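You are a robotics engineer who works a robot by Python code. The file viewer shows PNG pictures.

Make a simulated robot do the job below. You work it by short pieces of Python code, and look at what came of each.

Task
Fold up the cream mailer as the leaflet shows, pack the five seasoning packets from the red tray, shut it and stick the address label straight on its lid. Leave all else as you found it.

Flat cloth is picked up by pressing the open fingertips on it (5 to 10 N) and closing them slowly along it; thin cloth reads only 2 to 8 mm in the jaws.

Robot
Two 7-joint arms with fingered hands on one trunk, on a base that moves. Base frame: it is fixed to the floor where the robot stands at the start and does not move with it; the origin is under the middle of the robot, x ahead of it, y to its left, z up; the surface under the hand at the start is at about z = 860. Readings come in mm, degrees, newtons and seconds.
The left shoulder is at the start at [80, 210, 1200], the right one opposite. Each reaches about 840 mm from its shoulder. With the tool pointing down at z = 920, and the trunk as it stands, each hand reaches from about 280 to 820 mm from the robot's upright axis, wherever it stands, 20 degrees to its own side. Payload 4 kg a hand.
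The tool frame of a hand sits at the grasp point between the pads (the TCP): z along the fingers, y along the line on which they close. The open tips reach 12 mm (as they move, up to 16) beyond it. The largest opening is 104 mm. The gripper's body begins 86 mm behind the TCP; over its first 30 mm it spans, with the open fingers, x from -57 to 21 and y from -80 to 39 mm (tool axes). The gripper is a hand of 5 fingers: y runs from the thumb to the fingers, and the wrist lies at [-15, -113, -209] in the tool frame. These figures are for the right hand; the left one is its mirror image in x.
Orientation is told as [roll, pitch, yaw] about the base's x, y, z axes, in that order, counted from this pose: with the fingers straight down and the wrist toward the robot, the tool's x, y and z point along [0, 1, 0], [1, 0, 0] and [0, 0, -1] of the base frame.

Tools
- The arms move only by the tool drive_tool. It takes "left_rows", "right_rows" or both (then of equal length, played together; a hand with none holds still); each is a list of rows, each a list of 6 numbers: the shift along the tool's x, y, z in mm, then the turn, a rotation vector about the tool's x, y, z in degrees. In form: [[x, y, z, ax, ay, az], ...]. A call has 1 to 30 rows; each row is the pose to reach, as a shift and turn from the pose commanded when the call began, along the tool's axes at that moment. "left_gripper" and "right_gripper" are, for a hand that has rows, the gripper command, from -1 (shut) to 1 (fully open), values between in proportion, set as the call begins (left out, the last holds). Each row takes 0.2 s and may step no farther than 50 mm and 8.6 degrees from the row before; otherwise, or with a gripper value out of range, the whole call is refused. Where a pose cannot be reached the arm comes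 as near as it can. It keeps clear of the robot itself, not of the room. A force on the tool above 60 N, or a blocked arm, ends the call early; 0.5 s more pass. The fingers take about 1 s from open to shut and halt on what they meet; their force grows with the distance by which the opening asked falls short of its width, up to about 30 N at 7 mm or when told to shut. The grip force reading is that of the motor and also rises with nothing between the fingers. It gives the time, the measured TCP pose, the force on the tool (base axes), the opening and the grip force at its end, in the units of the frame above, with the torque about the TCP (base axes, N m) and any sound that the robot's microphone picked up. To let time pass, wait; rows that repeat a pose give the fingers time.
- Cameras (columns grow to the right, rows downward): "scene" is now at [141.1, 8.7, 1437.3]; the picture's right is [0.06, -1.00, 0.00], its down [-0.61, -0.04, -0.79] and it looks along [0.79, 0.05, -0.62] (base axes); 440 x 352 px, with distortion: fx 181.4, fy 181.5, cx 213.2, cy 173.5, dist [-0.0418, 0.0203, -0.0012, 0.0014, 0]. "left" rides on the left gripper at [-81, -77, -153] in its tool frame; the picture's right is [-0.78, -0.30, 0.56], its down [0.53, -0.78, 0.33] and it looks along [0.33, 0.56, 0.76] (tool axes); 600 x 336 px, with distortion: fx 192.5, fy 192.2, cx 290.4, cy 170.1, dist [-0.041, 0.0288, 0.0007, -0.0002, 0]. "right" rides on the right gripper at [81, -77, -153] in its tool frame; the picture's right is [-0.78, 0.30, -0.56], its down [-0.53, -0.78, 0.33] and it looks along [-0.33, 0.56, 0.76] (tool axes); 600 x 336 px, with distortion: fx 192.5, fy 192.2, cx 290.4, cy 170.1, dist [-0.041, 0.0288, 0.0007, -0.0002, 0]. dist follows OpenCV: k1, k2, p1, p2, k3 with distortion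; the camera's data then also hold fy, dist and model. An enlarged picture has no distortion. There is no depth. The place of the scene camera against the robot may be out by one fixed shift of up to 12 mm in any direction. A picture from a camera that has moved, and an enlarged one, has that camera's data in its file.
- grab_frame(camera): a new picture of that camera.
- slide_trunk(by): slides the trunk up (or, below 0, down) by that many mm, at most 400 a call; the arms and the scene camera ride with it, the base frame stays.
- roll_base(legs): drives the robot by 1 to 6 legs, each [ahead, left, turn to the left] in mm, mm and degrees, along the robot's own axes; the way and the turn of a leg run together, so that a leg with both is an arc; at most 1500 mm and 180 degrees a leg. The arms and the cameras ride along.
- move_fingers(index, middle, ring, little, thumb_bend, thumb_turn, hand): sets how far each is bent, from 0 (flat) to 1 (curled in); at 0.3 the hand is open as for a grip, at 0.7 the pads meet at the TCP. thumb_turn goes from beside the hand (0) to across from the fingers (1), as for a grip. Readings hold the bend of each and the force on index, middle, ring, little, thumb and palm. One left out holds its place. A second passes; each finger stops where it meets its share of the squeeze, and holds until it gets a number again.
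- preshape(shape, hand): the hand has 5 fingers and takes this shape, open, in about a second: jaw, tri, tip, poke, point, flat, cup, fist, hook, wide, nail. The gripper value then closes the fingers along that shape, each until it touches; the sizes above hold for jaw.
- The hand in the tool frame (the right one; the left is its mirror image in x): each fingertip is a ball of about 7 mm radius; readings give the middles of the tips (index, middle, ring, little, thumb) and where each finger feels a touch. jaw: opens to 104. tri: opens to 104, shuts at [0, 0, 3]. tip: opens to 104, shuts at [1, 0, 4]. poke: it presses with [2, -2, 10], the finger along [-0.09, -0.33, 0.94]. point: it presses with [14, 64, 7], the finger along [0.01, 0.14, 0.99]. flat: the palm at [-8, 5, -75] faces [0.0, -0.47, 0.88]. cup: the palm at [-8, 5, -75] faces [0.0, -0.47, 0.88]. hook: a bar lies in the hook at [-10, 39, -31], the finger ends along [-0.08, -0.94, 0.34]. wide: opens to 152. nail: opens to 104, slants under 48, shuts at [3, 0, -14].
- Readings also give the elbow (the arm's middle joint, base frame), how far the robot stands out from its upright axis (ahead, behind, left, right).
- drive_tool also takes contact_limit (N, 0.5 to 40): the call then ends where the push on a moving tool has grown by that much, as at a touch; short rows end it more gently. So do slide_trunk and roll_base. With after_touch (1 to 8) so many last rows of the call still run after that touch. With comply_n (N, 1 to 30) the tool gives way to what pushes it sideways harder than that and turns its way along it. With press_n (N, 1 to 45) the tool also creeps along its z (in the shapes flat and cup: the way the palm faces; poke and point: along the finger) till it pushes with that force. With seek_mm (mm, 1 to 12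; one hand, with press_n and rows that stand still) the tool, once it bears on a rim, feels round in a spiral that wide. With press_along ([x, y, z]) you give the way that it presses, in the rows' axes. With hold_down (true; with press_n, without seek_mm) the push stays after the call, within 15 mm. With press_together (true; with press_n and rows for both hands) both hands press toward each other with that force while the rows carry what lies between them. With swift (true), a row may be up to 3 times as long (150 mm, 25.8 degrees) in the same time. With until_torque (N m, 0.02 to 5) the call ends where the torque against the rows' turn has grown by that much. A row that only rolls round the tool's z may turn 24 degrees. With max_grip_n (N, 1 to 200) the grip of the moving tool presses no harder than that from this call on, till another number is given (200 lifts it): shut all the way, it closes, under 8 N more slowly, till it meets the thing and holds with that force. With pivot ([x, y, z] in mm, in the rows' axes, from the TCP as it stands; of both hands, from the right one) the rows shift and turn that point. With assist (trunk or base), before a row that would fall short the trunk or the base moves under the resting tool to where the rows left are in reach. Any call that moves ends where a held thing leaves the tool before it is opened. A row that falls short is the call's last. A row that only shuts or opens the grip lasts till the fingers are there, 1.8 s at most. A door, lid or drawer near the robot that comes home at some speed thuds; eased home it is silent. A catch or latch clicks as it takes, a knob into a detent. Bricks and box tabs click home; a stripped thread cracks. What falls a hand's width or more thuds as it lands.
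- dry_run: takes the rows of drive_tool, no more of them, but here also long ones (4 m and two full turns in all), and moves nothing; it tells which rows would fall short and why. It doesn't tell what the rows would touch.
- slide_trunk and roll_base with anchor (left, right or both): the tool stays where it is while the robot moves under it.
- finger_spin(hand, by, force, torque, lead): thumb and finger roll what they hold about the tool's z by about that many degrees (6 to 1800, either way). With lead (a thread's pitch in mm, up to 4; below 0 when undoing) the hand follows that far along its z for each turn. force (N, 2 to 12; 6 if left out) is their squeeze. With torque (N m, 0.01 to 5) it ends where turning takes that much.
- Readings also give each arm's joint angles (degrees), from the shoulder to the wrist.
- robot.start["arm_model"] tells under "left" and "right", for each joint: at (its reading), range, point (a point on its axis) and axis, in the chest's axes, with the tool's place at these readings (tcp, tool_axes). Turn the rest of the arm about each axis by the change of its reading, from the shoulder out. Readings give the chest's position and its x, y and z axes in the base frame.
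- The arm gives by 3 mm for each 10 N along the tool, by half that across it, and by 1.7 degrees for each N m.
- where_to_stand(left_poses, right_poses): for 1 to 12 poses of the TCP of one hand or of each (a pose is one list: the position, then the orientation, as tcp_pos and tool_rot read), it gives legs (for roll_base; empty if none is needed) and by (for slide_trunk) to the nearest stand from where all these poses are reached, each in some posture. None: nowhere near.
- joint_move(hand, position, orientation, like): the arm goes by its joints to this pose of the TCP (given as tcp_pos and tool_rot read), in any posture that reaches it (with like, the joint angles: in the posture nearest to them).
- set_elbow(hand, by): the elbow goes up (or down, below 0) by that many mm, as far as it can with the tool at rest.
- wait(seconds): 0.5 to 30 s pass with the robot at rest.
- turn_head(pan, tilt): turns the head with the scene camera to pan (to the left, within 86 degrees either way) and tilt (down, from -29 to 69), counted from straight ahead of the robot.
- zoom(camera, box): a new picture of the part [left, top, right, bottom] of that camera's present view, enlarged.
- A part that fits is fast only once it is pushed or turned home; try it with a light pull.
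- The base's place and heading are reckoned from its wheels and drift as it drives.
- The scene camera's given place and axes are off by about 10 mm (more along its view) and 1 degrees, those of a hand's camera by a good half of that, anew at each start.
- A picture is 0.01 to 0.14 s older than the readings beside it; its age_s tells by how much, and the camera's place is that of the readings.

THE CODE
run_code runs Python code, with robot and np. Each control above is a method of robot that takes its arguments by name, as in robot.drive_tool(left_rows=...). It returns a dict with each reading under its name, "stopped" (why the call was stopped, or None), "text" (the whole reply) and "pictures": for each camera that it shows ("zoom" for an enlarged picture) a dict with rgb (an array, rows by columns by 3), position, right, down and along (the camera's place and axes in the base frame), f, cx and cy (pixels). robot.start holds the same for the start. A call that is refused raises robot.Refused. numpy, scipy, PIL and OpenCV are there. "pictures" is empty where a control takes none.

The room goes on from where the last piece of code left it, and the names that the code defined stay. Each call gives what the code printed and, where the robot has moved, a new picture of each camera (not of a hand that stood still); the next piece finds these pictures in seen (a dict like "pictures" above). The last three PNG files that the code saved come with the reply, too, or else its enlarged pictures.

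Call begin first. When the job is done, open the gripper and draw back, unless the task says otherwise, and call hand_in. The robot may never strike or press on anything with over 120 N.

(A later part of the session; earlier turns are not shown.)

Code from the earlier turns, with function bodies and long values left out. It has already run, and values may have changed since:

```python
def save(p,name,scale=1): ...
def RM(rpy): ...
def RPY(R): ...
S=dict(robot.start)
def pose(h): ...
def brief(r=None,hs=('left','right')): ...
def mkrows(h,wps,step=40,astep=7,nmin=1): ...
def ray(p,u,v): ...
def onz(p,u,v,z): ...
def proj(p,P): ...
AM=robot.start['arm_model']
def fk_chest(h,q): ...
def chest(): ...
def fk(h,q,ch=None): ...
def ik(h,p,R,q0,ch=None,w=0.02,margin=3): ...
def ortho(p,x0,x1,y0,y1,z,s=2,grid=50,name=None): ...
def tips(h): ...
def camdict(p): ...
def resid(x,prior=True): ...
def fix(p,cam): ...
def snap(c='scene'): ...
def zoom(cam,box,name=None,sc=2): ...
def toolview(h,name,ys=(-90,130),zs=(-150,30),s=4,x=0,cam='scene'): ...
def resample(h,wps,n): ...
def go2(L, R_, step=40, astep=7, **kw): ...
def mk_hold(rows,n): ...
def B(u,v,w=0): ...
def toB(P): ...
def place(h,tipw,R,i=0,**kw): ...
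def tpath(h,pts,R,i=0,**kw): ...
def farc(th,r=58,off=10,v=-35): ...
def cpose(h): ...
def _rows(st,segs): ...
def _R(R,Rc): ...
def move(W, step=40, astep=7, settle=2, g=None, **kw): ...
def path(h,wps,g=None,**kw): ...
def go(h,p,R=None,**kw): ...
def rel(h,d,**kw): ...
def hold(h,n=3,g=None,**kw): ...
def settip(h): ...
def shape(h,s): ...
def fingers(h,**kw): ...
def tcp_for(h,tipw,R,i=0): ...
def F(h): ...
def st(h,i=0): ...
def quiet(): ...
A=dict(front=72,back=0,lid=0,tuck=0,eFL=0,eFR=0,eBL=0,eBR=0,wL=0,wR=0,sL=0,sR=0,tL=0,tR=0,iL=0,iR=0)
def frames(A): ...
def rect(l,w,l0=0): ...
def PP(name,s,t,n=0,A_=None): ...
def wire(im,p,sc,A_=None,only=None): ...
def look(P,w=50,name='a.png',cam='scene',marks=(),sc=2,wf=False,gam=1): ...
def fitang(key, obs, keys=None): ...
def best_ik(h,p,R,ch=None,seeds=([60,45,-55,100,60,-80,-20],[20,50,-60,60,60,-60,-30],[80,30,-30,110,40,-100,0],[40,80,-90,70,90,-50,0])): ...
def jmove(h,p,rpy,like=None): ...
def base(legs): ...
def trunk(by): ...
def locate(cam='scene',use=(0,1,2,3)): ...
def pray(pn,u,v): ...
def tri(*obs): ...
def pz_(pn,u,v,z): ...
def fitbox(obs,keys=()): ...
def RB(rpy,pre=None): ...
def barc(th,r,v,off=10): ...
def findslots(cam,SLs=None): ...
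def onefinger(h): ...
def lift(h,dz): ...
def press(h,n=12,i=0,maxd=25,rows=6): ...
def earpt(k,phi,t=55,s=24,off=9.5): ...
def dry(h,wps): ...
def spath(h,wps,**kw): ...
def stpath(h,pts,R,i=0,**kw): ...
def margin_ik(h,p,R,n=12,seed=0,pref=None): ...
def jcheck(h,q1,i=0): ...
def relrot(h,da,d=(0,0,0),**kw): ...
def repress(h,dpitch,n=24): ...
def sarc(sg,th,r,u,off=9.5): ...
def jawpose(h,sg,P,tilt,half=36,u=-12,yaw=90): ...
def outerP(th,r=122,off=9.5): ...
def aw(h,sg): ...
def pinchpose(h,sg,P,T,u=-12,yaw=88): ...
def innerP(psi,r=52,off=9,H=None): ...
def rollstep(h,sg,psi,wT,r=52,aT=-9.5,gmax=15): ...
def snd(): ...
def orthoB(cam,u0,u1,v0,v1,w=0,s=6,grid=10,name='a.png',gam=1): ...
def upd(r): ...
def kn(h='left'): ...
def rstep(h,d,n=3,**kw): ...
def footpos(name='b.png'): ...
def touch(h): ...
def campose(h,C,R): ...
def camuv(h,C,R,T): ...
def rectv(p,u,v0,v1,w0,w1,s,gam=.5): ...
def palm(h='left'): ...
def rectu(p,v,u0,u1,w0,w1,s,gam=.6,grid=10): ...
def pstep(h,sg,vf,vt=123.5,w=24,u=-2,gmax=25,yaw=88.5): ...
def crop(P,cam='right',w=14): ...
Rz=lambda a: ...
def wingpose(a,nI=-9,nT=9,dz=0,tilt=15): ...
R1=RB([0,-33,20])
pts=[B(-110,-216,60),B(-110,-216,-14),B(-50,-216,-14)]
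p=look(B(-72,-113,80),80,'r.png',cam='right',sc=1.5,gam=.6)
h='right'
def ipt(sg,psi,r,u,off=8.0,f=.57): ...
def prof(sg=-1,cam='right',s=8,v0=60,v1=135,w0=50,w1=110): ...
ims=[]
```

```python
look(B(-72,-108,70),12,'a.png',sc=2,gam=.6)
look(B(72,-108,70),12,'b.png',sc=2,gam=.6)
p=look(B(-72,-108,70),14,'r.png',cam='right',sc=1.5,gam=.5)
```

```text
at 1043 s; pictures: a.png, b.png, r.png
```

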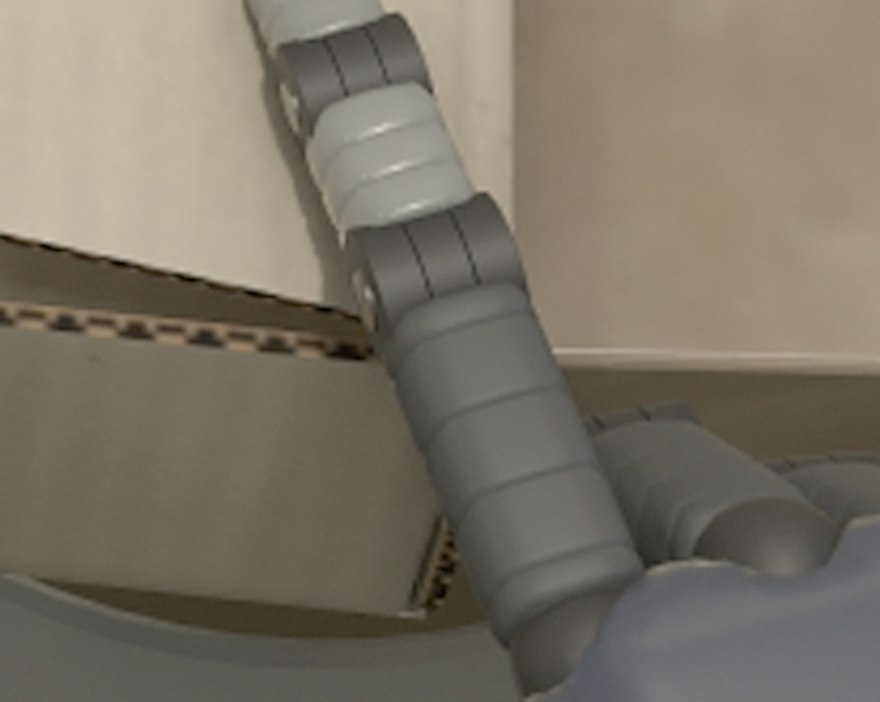

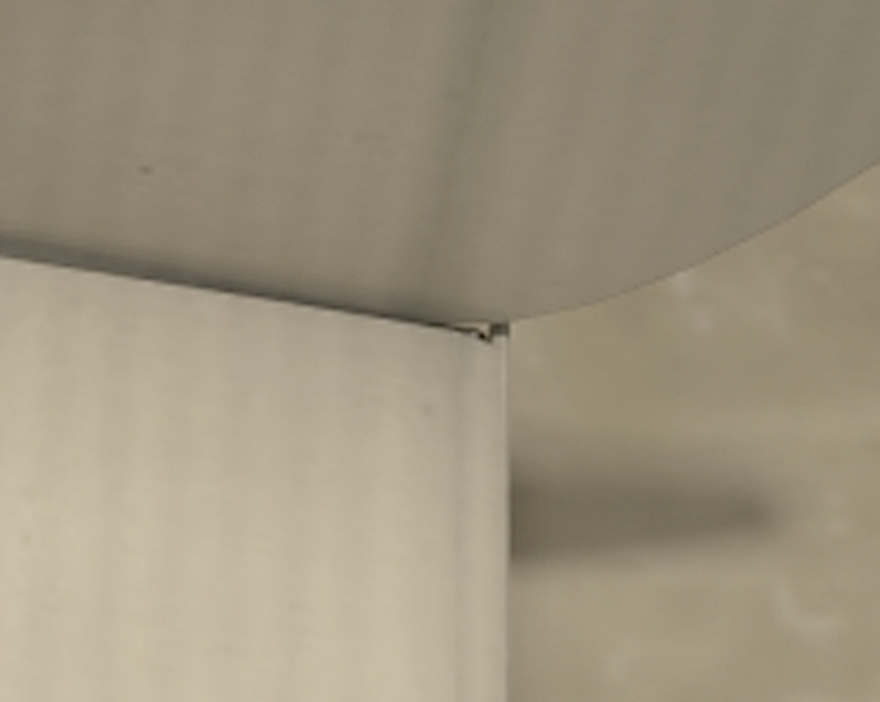

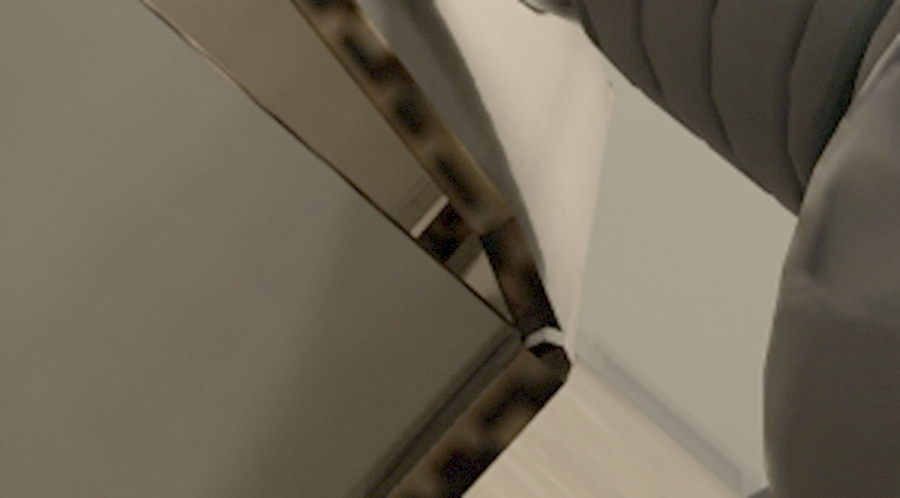

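```python
p=look(B(-72,-105,50),22,'l.png',cam='left',sc=1.5,gam=.55); print(toB(p['position']))
look(B(-72,112,60),12,'a.png',sc=2,gam=.6)
look(B(0,0,40),62,'b.png',wf=False)
```

```text
[-114.2   48.4  160.9]
at 1043 s; pictures: l.png, a.png, b.png
```

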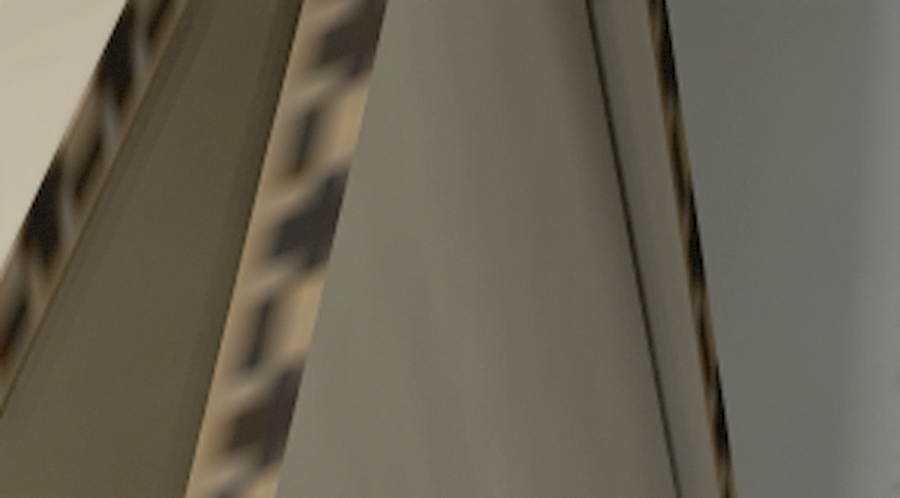

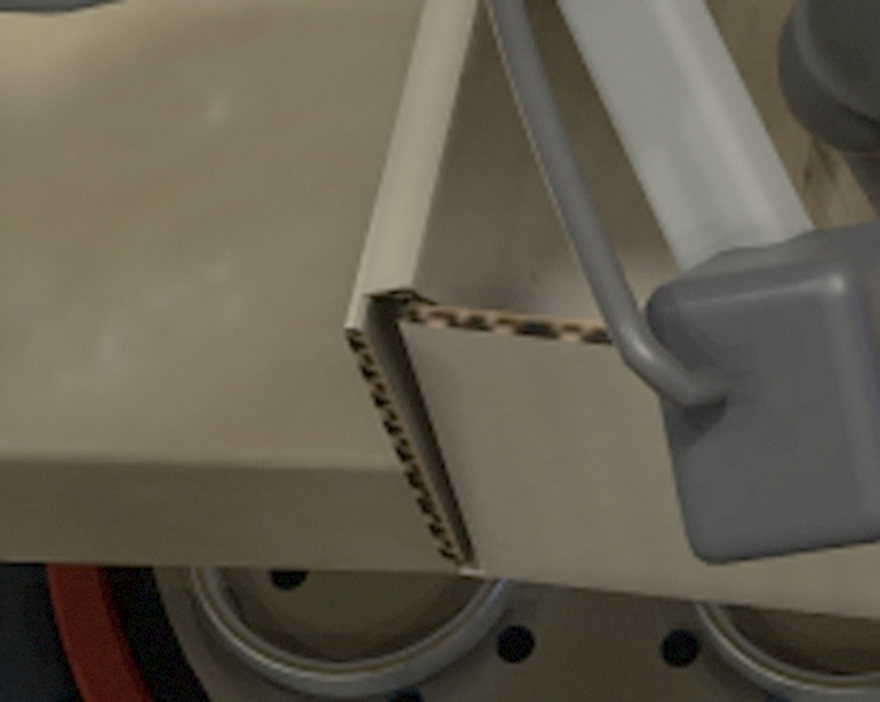

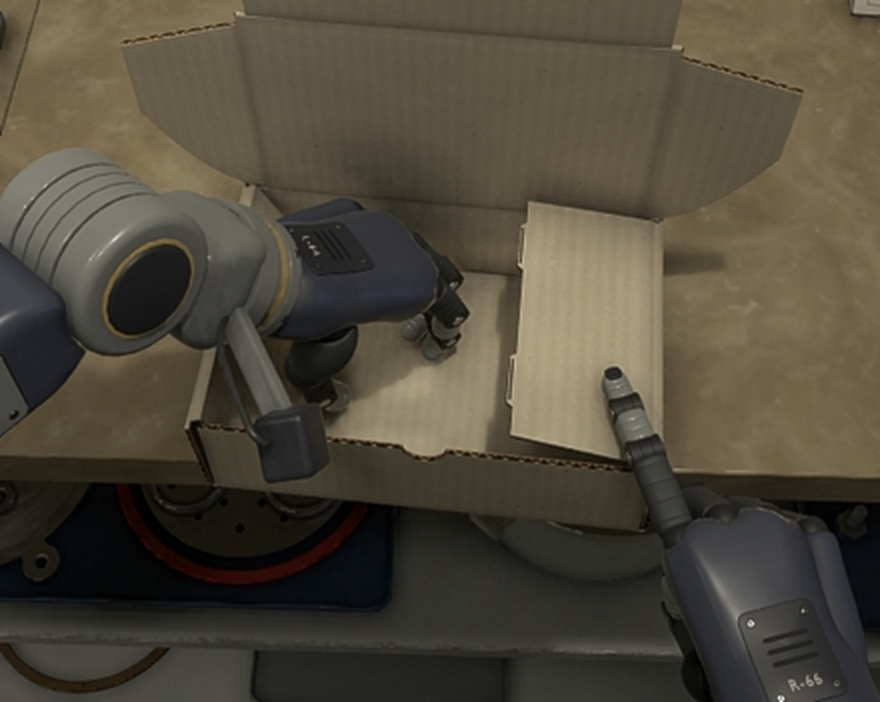

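```python
p=look(B(-72,-105,45),50,'l.png',cam='left',sc=1.5,gam=.55)
save(rectu(p,-108,-95,-45,-10,90,9,gam=.55,grid=5),'c.png')
look(B(-72,-106,72),22,'m.png',cam='left',sc=1.5,gam=.55)
```

```text
at 1043 s; pictures: l.png, c.png, m.png
```

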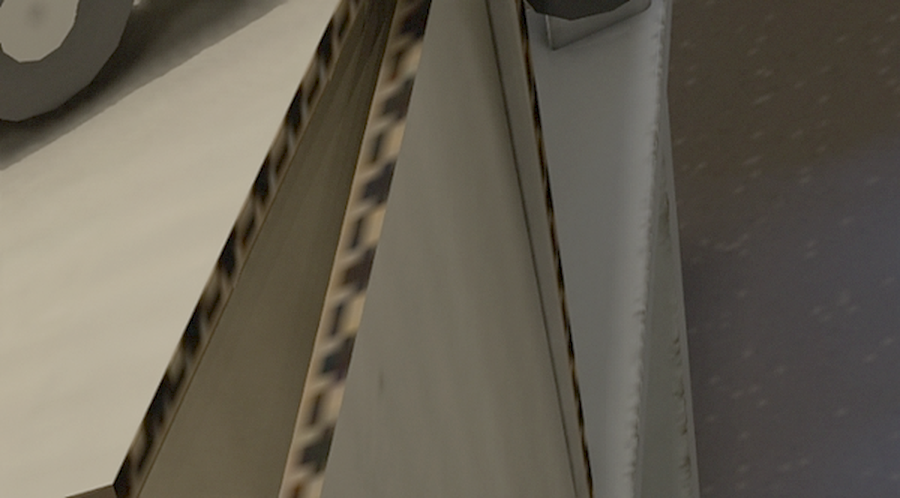

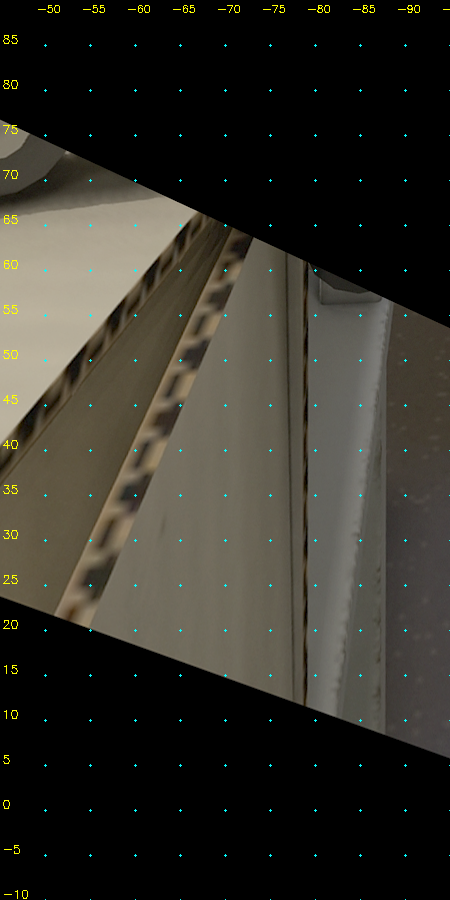

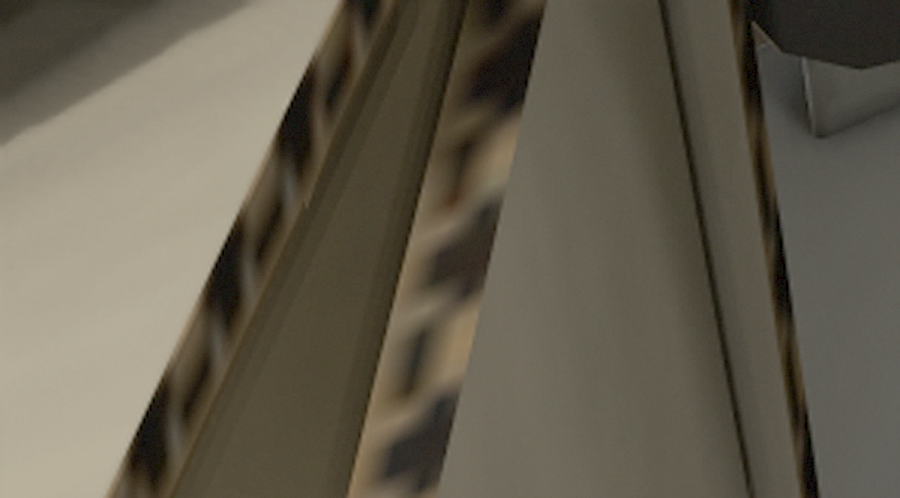

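```python
h='right'
def prof2(v=-103,s=16):
    p=look(B(-72,v,72),22,'z.png',cam='right',sc=1)
    return rectv(p,-72,v-14,v+14,61,83,s,gam=.5)
ims=[prof2()]
stpath(h,[B(-32,-96,84)],R1,step=3); 
for w in (80,77,74):
    stpath(h,[B(-32,-96,w)],R1,step=2); print(w,toB(tips(h))[0],F(h),S[h+'_finger forces'][0],touch(h)[0],snd()); ims.append(prof2())
save(np.vstack([np.hstack(ims[i:i+2]) for i in (0,2)]),'c.png')
```

```text
80 [-31.9 -96.9  87.1] [ 0.2 -2.5  3.7] 2.3 [-33.0, -93.2, 82.2] []
77 [ -31.7 -102.    80.5] [ 2.8 -2.5  6.6] 9.0 [-30.8, -100.5, 75.3] []
74 [-34.1 -91.6  87.1] [-0.7 -2.3  4.3] 2.6 [-49.1, -96.3, 78.2] []
at 1049 s; pictures: scene, right, z.png, c.png
```

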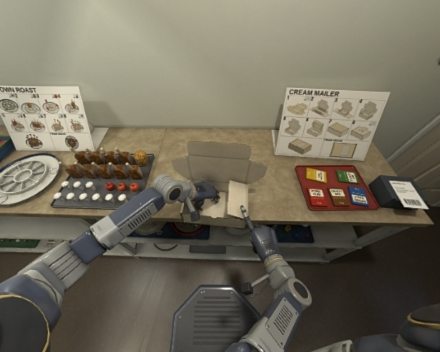

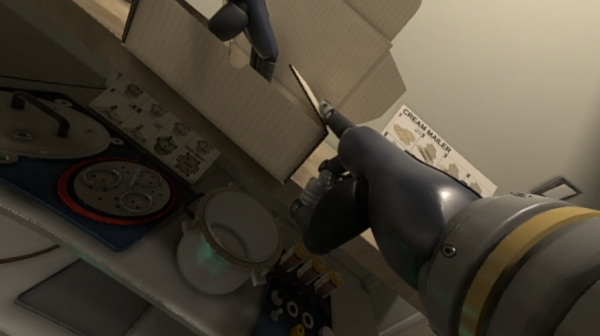

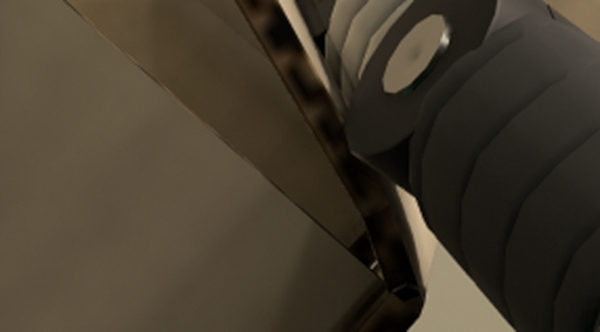

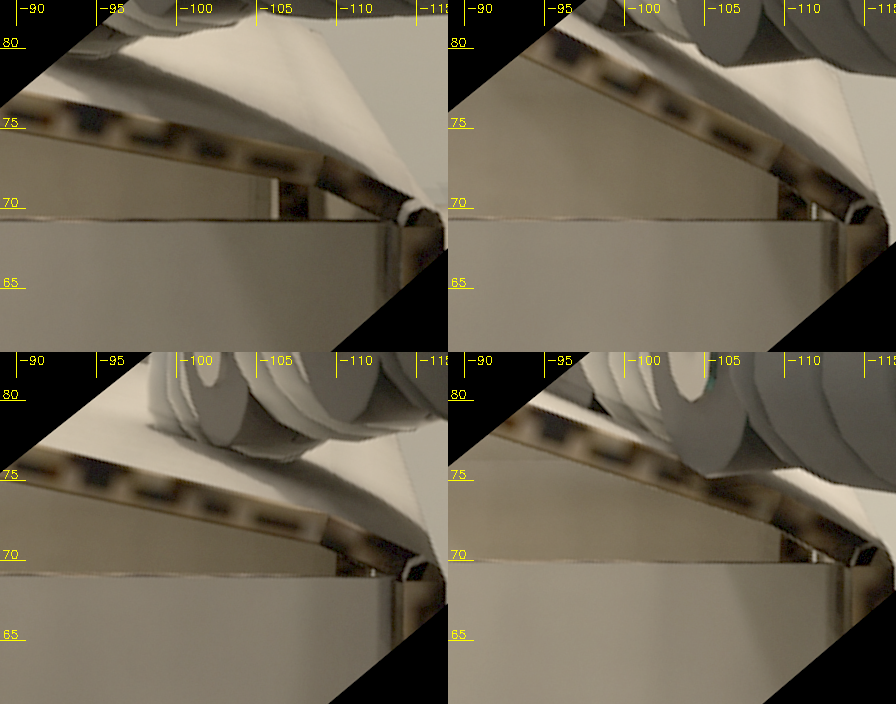

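```python
h='right'
stpath(h,[B(-32,-112,100),B(-40,-150,125),B(-70,-170,190)],R1,step=10)
spath(h,[(B(-90,-130,200),RB([0,-10,20]))],step=25); print(S[h+'_joint angles'])
shape(h,'jaw'); hold(h,6,g=-0.55); settip(h)
look(B(0,0,40),62,'a.png',wf=True)
```

```text
[80.2, -62.3, -68.7, 141.5, -16.9, -74.4, -60.3]
at 1058 s; pictures: scene, right, a.png
```

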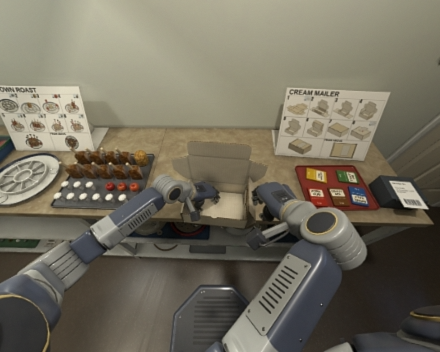

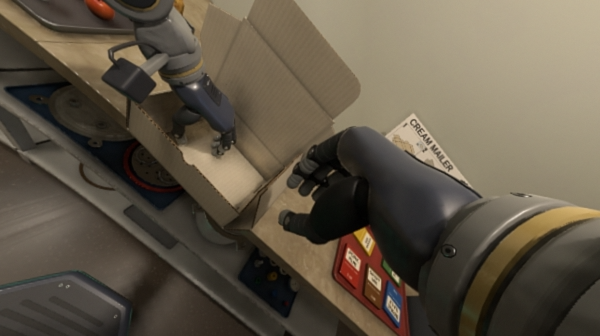

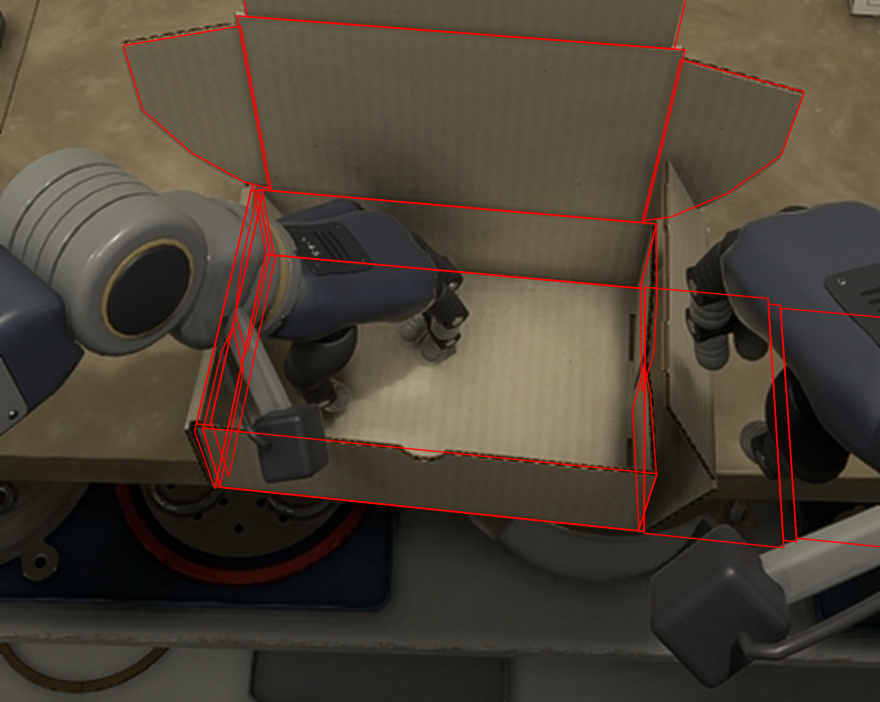

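```python
h='right'
print(AM[h]['range'])
Rf=RB([0,0,3]); P0=B(-78,-66,150)
for m,q in margin_ik(h,P0,Rf): print(round(m,2),q.round(0))
print('now',S[h+'_joint angles'],S[h+'_elbow'])
print(dry(h,[(P0,Rf),(B(-76,-66,56),Rf)]))
```

```text
[[-107.0, 107.0], [-66.0, 124.0], [-147.0, 147.0], [2.0, 147.0], [-164.0, 164.0], [-115.0, 115.0], [-172.0, 172.0]]
0.69 [ 68. -34. -90. 122. -42. -80.   5.]
0.78 [  24.   80. -112.  122.   35.  -89.  110.]
0.85 [-26.   5. -13. 122. -23. -98.  33.]
0.86 [ -8.   6. -32. 122. -22. -99.  35.]
0.87 [   6.    7.  -47.  122.  -20. -100.   37.]
0.89 [  29.   16.  -75.  122.  -13. -103.   47.]
now [80.2, -62.3, -68.6, 141.5, -16.7, -74.3, -60.4] [210.2, 635.3, 1190.9]
True
at 1058 s; pictures: scene
```

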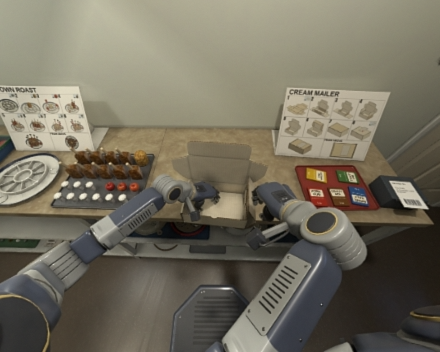

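```python
h='right'
spath(h,[(np.array([600,330,1120.]),RM([0,-10,20]))],step=35); print(S[h+'_joint angles'],S[h+'_elbow'])
Pn=np.array([620,350,1100.]); Rn=RM([0,0,40])
sol=margin_ik(h,Pn,Rn)
for m,q in sol: print(round(m,2),q.round(0))
q=best_ik(h,Pn,Rn); print(q); jcheck(h,q[0])
```

```text
[75.1, 29.4, -50.3, 130.2, 50.3, -96.9, -9.0] [300.3, 240.5, 1054.2]
0.71 [ 75.  59. -71. 115.  73. -81. -10.]
(array([ 67. ,  46.2, -57. , 114.8,  64.1, -95.1, -14.8]), np.float64(0.0023868579972756033), np.float64(0.0004532364431058741))
[[ 610.7  341.1 1118.2  295.6  237.  1052.9]
 [ 614.6  346.8 1113.8  302.3  224.8 1060. ]
 [ 618.1  351.9 1109.6  309.5  213.3 1067.7]
 [ 621.3  356.5 1105.8  317.1  202.4 1076.1]
 [ 624.2  360.5 1102.3  325.1  192.2 1085.1]
 [ 627.   363.9 1099.3  333.4  182.7 1094.7]
 [ 629.8  366.7 1096.7  342.   174.  1104.8]]
at 1062 s; pictures: scene, right
```

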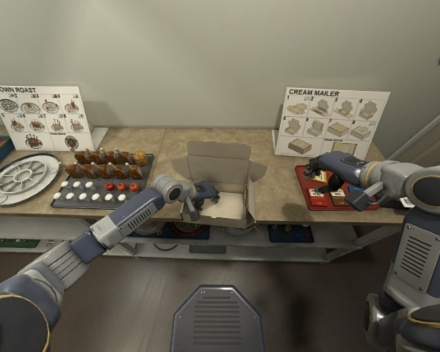

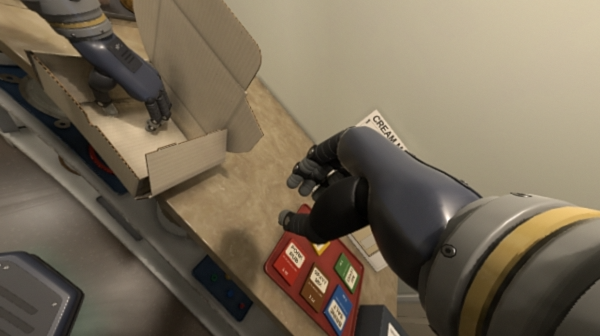

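```python
h='right'
spath(h,[(B(-78,-90,200),Rf),(B(-76,-55,130),Rf)],step=30); print(S[h+'_joint angles'],S[h+'_elbow'])
spath(h,[(B(-75,-55,58),Rf)],step=12)
hold(h,8,g=-0.93,max_grip_n=4); print(toB(tips(h)),S[h+'_finger forces'],F(h))
def lean(name='c.png'):
    p=look(B(-72,-105,45),50,'z.png',cam='left',sc=1,gam=.55)
    save(rectu(p,-114,-95,-55,-10,75,9,gam=.55,grid=5),name)
rel(h,-(B(1,0,0)-B(0,0,0))*4,step=1); print(toB(tips(h)),S[h+'_finger forces'],F(h))
hold(h,6,g=-0.55); rel(h,[0,0,70],step=15)
look(B(0,0,40),62,'a.png',wf=True)
look(B(-72,112,60),12,'b.png',sc=2,gam=.6)
```

```text
[34.0, 17.9, -83.7, 119.9, -12.4, -99.7, 51.3] [340.5, 307.9, 1036.9]
[[-68.2 -49.1  55.9]
 [-67.8 -67.4  56.3]
 [-67.6 -81.9  59.6]
 [-67.9 -99.2  71.9]
 [-83.3 -56.8  57.5]] [0.8, 1.0, 0.1, 0.0, 1.2, 0.0] [ 0.7 -0.1  0.1]
[[-70.1 -48.4  54.6]
 [-70.4 -66.6  55. ]
 [-70.3 -81.1  58.3]
 [-71.7 -97.9  72. ]
 [-87.5 -54.7  55.8]] [0.3, 1.0, 0.1, 0.0, 0.2, 0.0] [ 0.7 -1.2  1.2]
at 1074 s; pictures: scene, right, a.png, b.png
```

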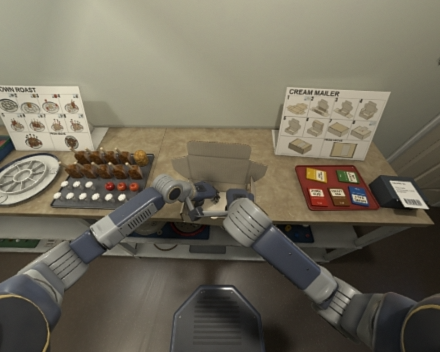

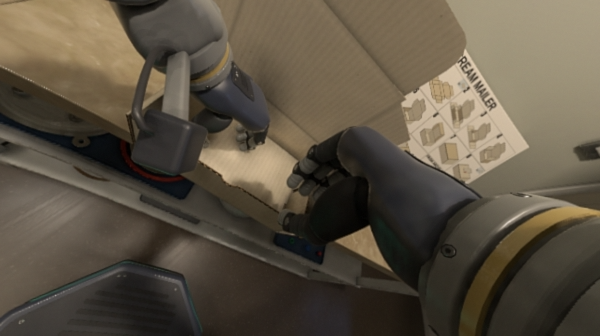

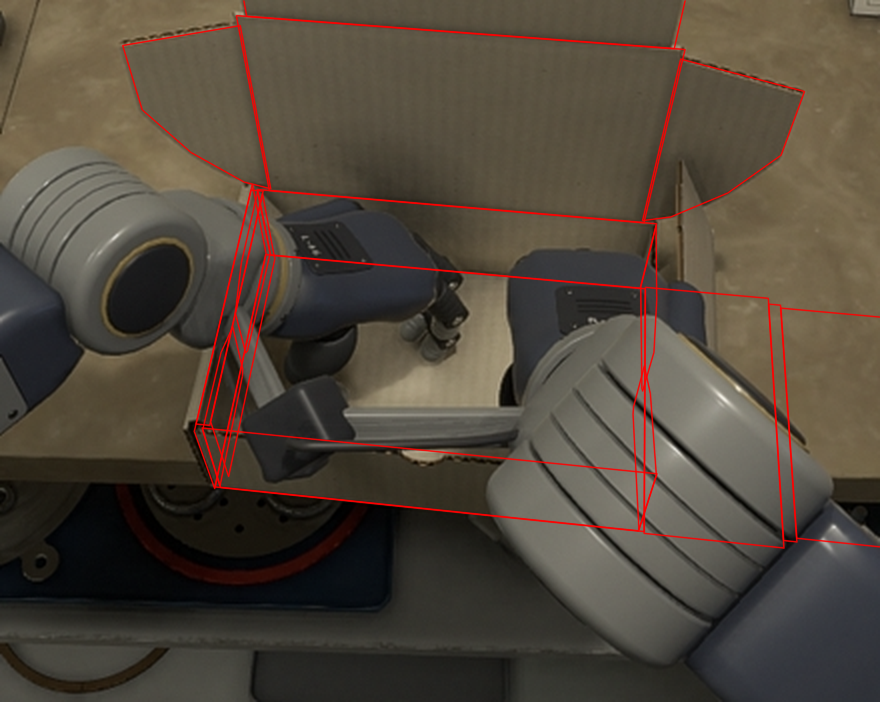

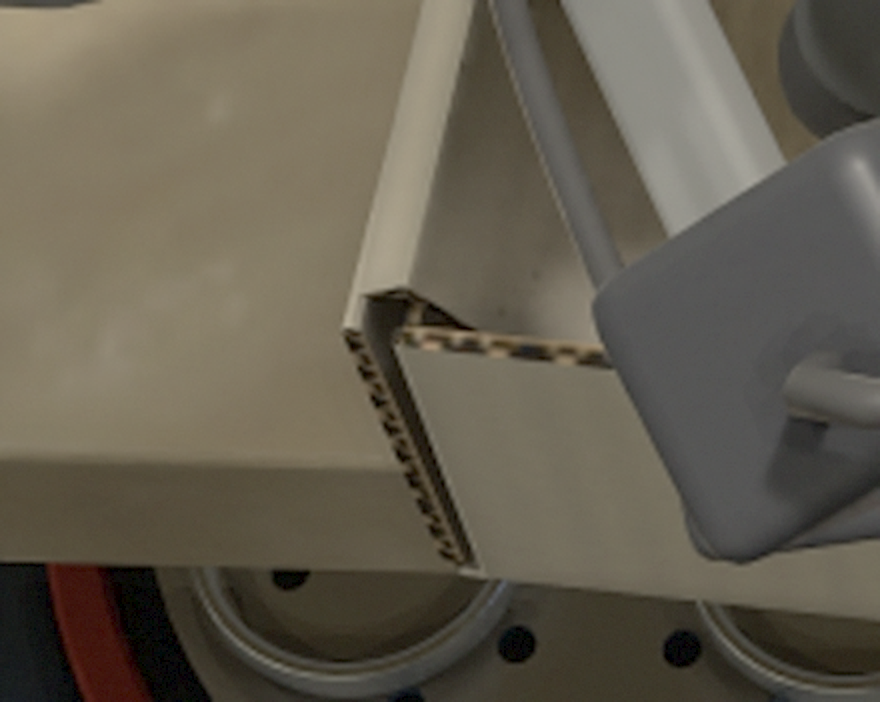

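```python
A['front']=88.7
h='right'
spath(h,[(B(0,-52,150),Rf)],step=20)
def lidpix():
    p=look(B(75,0,217),50,'z.png',sc=1); g=p['rgb'].astype(float).mean(2); return p
u=0
udir=B(1,0,0)-B(0,0,0); vdir=B(0,1,0)-B(0,0,0)
for k in range(12):
    rel(h,udir*3,step=3); t=touch(h)
    if any(x is not None for x in t): print(k,toB(pose(h)[0]),t,S[h+'_finger forces']); break
look(B(60,0,150),62,'a.png',wf=['lid','wL','wR','tuck'])
```

```text
0 [  3.5 -55.4 148.7] [None, [5.2, -66.1, 143.5], None, None, None] [0.0, 0.0, 0.0, 0.0, 0.0, 0.0]
at 1077 s; pictures: scene, right, a.png
```

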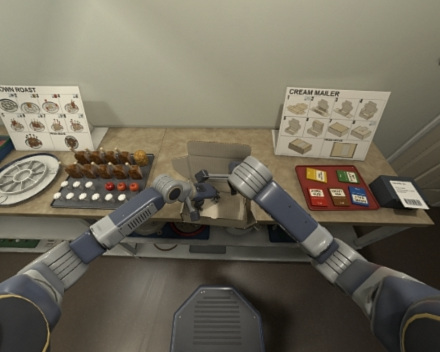

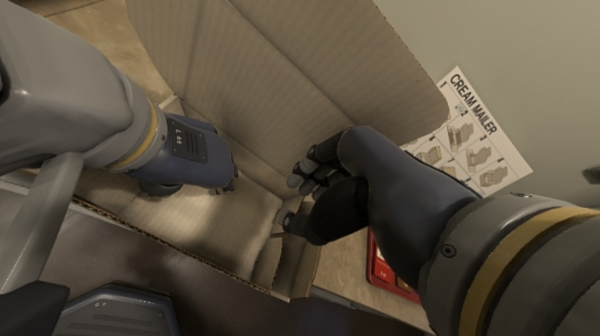

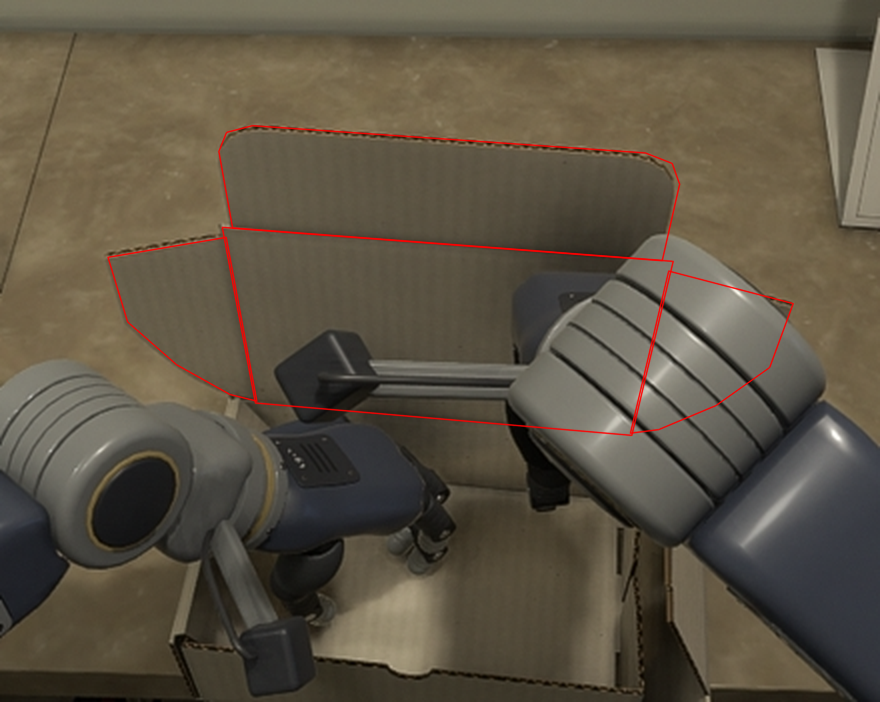

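```python
h='right'; print(toB(tips(h)),S[h+'_touch'])
def topedge():
    p=look(B(75,40,284),14,'z.png',sc=1); g=p['rgb'].astype(float).mean(2)
    uv=proj(p,PP('tuck',67,40,0))[0]; c=int(uv[0]); prof_=g[:,max(c-40,0):c+40].mean(1); r=int(np.argmin(prof_))
    f=lambda a: proj(p,PP('tuck',67,40,0,{'back':a}))[0][1]
    return 90+(r-f(90))/(f(91)-f(90))
print(topedge())
for k in range(12):
    rel(h,udir*3,step=3); e=topedge(); print(k,toB(pose(h)[0]).round(0),round(e,1),S[h+'_finger forces'][:4],F(h))
    if e<88.2: break
rel(h,-udir*15,step=3); print(topedge())
```

```text
[[ 22.3 -48.1 144.7]
 [ 23.5 -65.2 144.5]
 [ 23.6 -80.9 148.1]
 [ 27.4 -97.7 160.6]
 [-16.1 -57.  146.8]] [None, [-10.8, 1.1, 5.1], None, None, None]
90.89379845648641
0 [  5. -54. 149.] 90.9 [0.0, 0.0, 0.0, 0.0] [-0.2  0.   0. ]
1 [ 11. -54. 149.] 90.9 [0.1, 0.0, 0.0, 0.0] [-0.   0.2 -0.4]
2 [ 12. -54. 151.] 90.9 [0.0, 0.0, 0.0, 0.0] [0.  0.1 0.2]
3 [ 15. -53. 151.] 90.9 [0.0, 0.0, 0.0, 0.1] [0.1 0.1 0.1]
4 [ 19. -54. 151.] 90.2 [0.0, 0.2, 0.0, 0.0] [-0.3 -0.3  0.2]
5 [ 22. -54. 151.] 89.5 [0.1, 0.2, 0.0, 0.0] [-0.1  0.2  0.1]
6 [ 23. -53. 151.] 88.7 [0.0, 0.1, 0.0, 0.0] [-0.4  0.2 -0.2]
7 [ 26. -55. 149.] 88.0 [0.0, 0.1, 0.0, 0.0] [ 0.1 -0.1 -0.3]
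88.0430051945383
at 1084 s; pictures: scene, right, z.png
```

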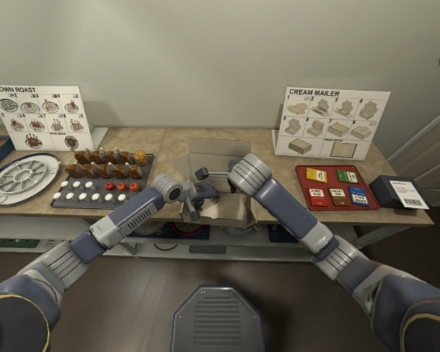

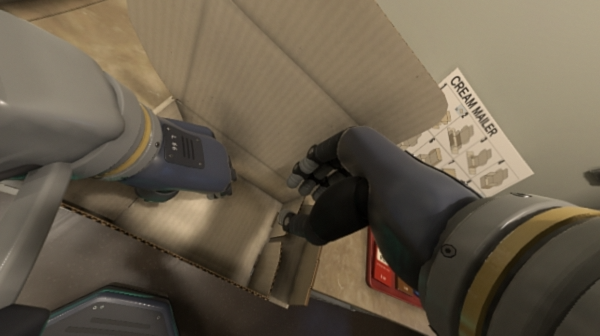

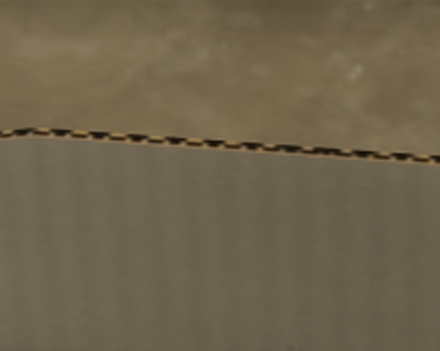

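```python
A['back']=88
h='right'; sg=-1
spath(h,[(B(-20,-70,215),Rf),(B(-40,-200,230),RB([0,-10,50]))],step=30,g=0.1,max_grip_n=200)
def iP(psi,r,off=7.5,f=.7):
    t1=np.radians(min(psi*f,90)); t=np.radians(psi)
    H=np.array([6.3*np.sin(t1),69.6+6.3*np.cos(t1)]); return H+r*np.array([np.sin(t),np.cos(t)])+off*np.array([-np.cos(t),np.sin(t)])
spath(h,[jawpose(h,sg,(-90,170),24),jawpose(h,sg,(-75,98),24)],step=25); print(S[h+'_joint angles'],aw(h,sg))
for P in [(-40,96),(-15,97),iP(45,24),iP(65,24),iP(85,24)]:
    spath(h,[jawpose(h,sg,P,22)],step=6); print(np.round(P),aw(h,sg)[1],F(h),S[h+'_finger forces'],snd())
look(B(-30,-100,60),30,'a.png',sc=1.5,gam=.7)
look(B(-60,-108,70),50,'r.png',cam='right',sc=1.5,gam=.6)
```

```text
[65.0, 30.8, -53.0, 74.9, 85.3, -99.1, -90.1] [[ -17.   -77.3  100. ]
 [   0.5  -77.1  100.4]
 [ -11.  -143.6   73. ]]
[-40  96] [ -0.9 -41.8  94.8] [0.2 0.  0.3] [0.0, 0.0, 0.1, 0.0, 0.0, 0.0] []
[-15  97] [ -2.2 -15.4  95.8] [0.3 0.1 0.3] [0.1, 0.1, 0.0, 0.1, 0.0, 0.1] []
[15. 97.] [-0.4 14.2 96.6] [-0.3 -0.8  0.4] [0.4, 0.1, 0.1, 0.0, 0.0, 0.0] []
[23. 91.] [-1.2 21.5 91.9] [-0.1 -1.   1.2] [1.8, 0.0, 0.0, 0.0, 0.1, 0.0] []
[29. 82.] [-1.4 27.9 84.9] [ 0.2 -1.5  3. ] [0.0, 3.3, 0.2, 0.0, 0.0, 0.1] []
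at 1096 s; pictures: scene, right, a.png, r.png
```

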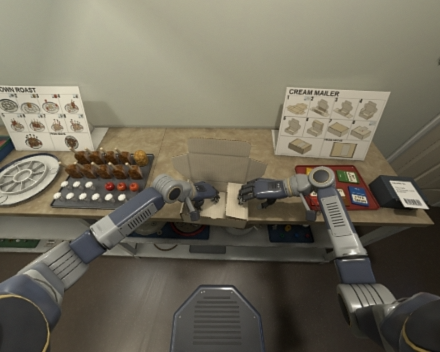

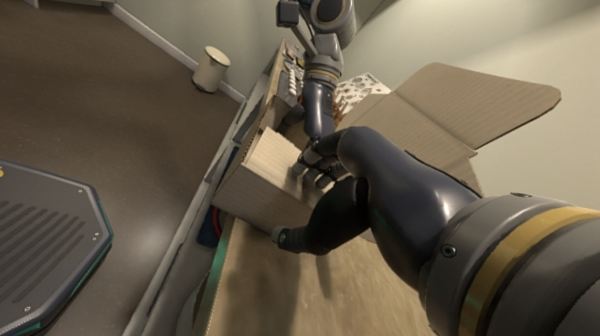

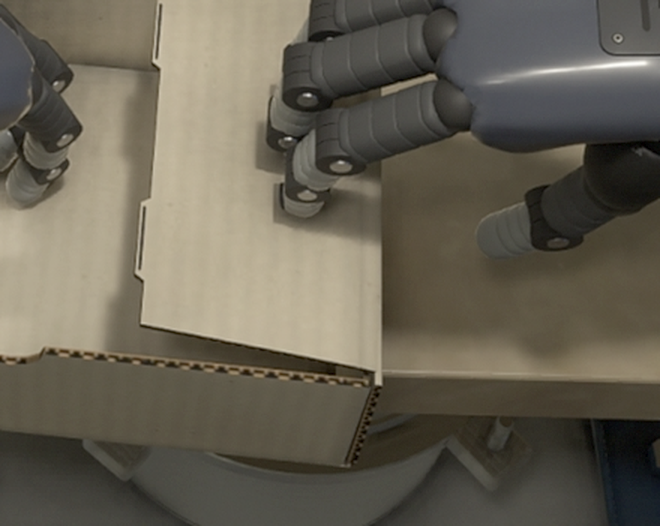

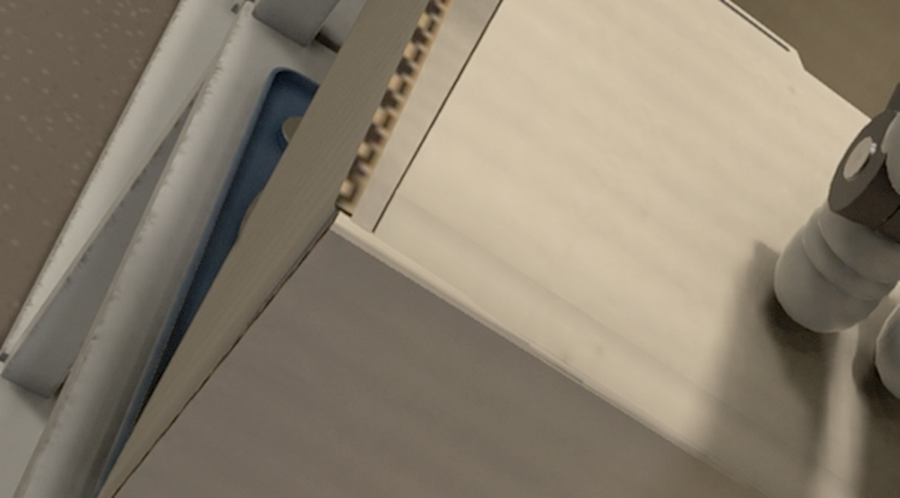

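```python
h='right'
for P in [(24,82),(18,80.5),(14,79),(14,77),(14,75),(14,73)]:
    spath(h,[jawpose(h,sg,P,20)],step=2); print(np.round(P),aw(h,sg)[1],F(h),S[h+'_finger forces'],touch(h)[:2],snd())
look(B(-50,-95,60),22,'a.png',sc=2,gam=.7)
look(B(-60,-108,70),50,'r.png',cam='right',sc=1.5,gam=.6)
look(B(-50,-80,60),80,'l.png',cam='left',sc=1.5,gam=.6)
```

```text
[24 82] [-0.6 27.4 84.6] [-0.4 -0.2  2.9] [0.1, 2.4, 0.1, 0.0, 0.0, 0.0] [None, [-3.8, -86.2, 75.7]] []
[18. 80.] [-0.8 20.3 81.1] [0.4 0.8 3. ] [0.0, 3.0, 0.1, 0.1, 0.0, 0.0] [None, [-4.1, -94.1, 73.7]] []
[14 79] [-2.2 15.9 79.8] [-0.8  0.5  3.1] [0.0, 3.1, 0.0, 0.1, 0.0, 0.0] [None, [-2.6, -97.4, 72.3]] []
[14 77] [-2.4 15.5 79. ] [-0.5  0.6  3.5] [0.1, 2.9, 0.0, 0.1, 0.0, 0.0] [None, [-4.1, -98.6, 71.1]] []
[14 75] [-1.7 14.6 77.8] [-0.5  0.6  3.9] [0.0, 3.9, 0.1, 0.0, 0.1, 0.0] [None, [-2.4, -98.9, 70.5]] []
[14 73] [-1.2 18.4 76.8] [-0.5  0.8  6.8] [0.0, 7.2, 0.0, 0.1, 0.0, 0.1] [None, [-3.5, -95.6, 68.4]] []
at 1102 s; pictures: scene, right, a.png, r.png, l.png
```

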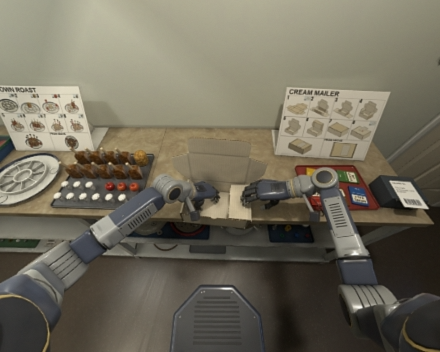

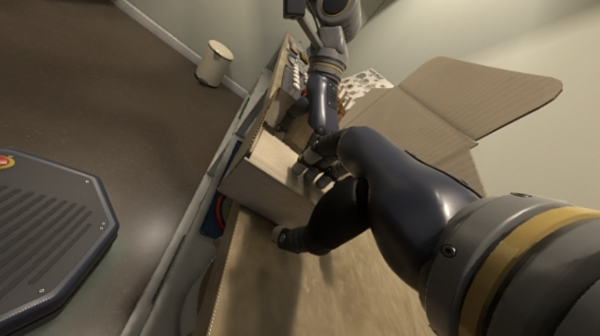

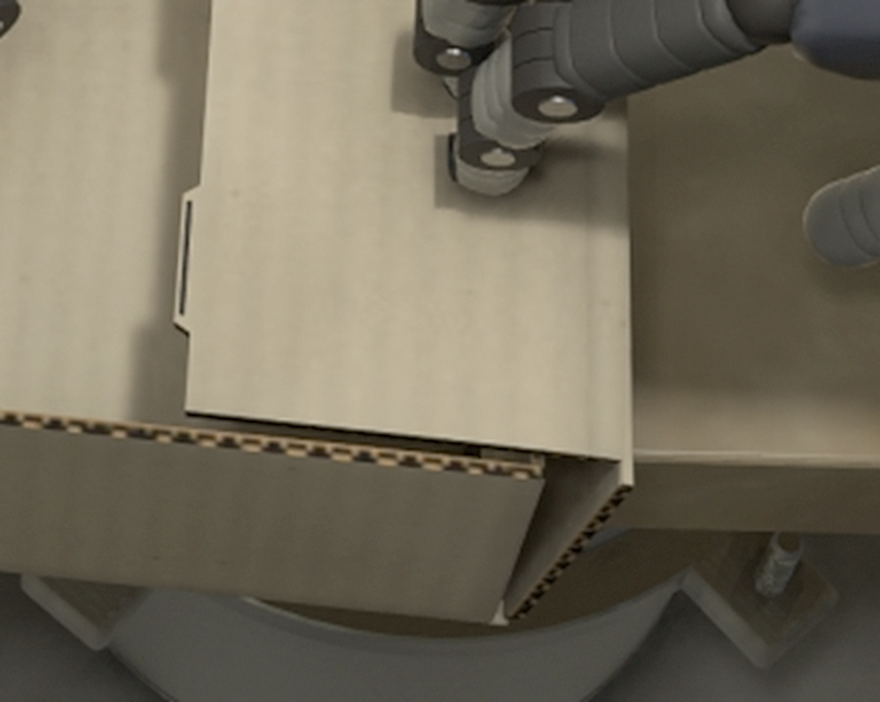

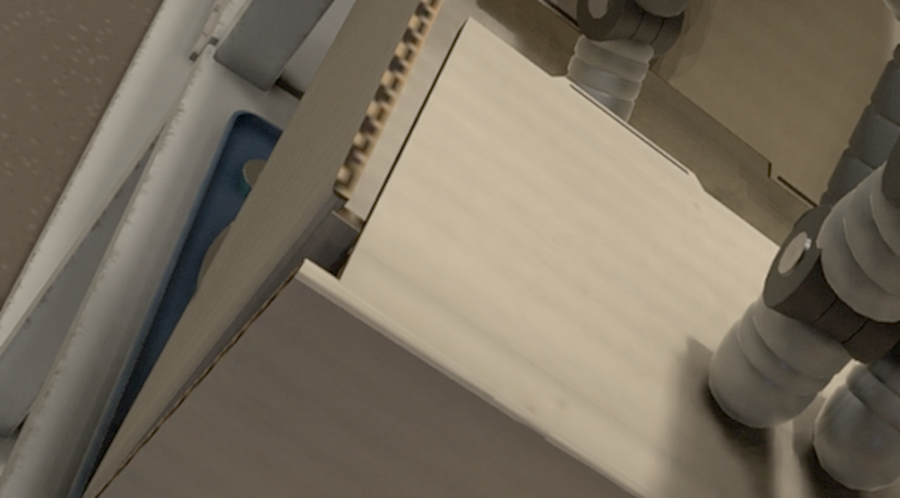

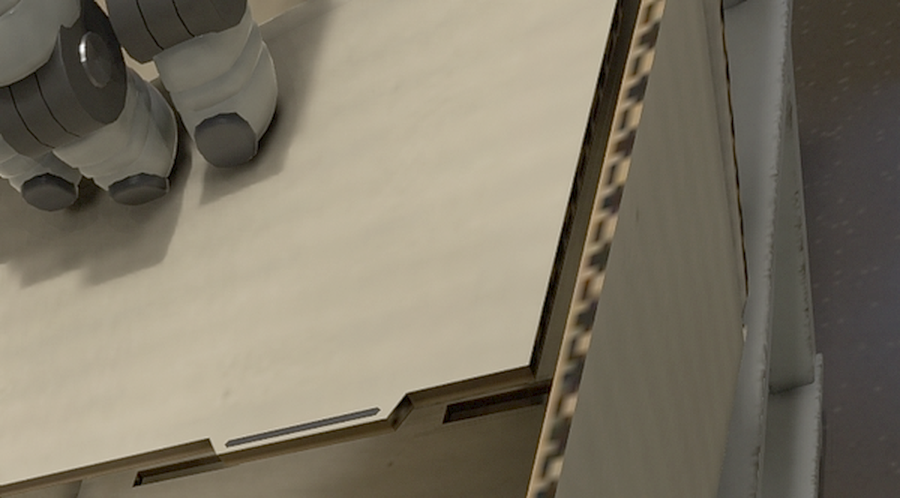

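```python
h='right'
for P,Tt in [((18,78),(-32,54)),((17,78),(-18,58)),((16,78),(-10,61)),((15,77),(-6.5,62)),((14,75),(-6.5,60))]:
    w,g=pinchpose(h,sg,P,Tt); spath(h,[w],g=g,step=3,astep=3,max_grip_n=25)
    print(P,round(g,2),aw(h,sg)[1:].round(1).tolist(),F(h),S[h+'_finger forces'],touch(h)[:2],snd())
look(B(-50,-95,60),22,'a.png',sc=2,gam=.7)
look(B(-60,-108,70),50,'r.png',cam='right',sc=1.5,gam=.6)
look(B(-50,-80,60),80,'l.png',cam='left',sc=1.5,gam=.6)
```

```text
(18, 78) -0.22 [[-0.4, 18.9, 79.3], [-13.0, -32.7, 55.5]] [-0.1 -0.5  2.2] [0.0, 1.8, 0.0, 0.1, 0.0, 0.0] [None, [-0.1, -94.7, 71.3]] []
(17, 78) -0.52 [[-2.2, 18.5, 80.3], [-15.2, -10.4, 64.1]] [ 0.  -0.6  1.8] [1.8, 0.1, 0.0, 0.1, 0.2, 0.0] [[-22.5, -95.9, 71.2], None] []
(16, 78) -0.7 [[-0.5, 21.5, 79.3], [-12.5, -6.9, 65.0]] [-0.2 -0.1  1.6] [1.9, 0.3, 0.0, 0.0, 0.8, 0.1] [[-21.1, -90.7, 72.2], [-3.7, -92.0, 71.3]] []
(15, 77) -0.79 [[-0.6, 18.7, 79.9], [-13.5, -5.0, 64.5]] [-0.2 -0.5  2. ] [1.9, 0.1, 0.0, 0.1, 1.3, 0.0] [[-22.0, -94.1, 72.2], None] []
(14, 75) -0.81 [[-1.8, 17.7, 79.1], [-14.2, -2.9, 65.3]] [ 0.4 -1.   3.6] [2.2, 0.9, 1.2, 0.1, 2.0, 0.0] [[-20.6, -95.9, 72.1], [-1.4, -95.6, 71.6]] []
at 1108 s; pictures: scene, right, a.png, r.png, l.png
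```

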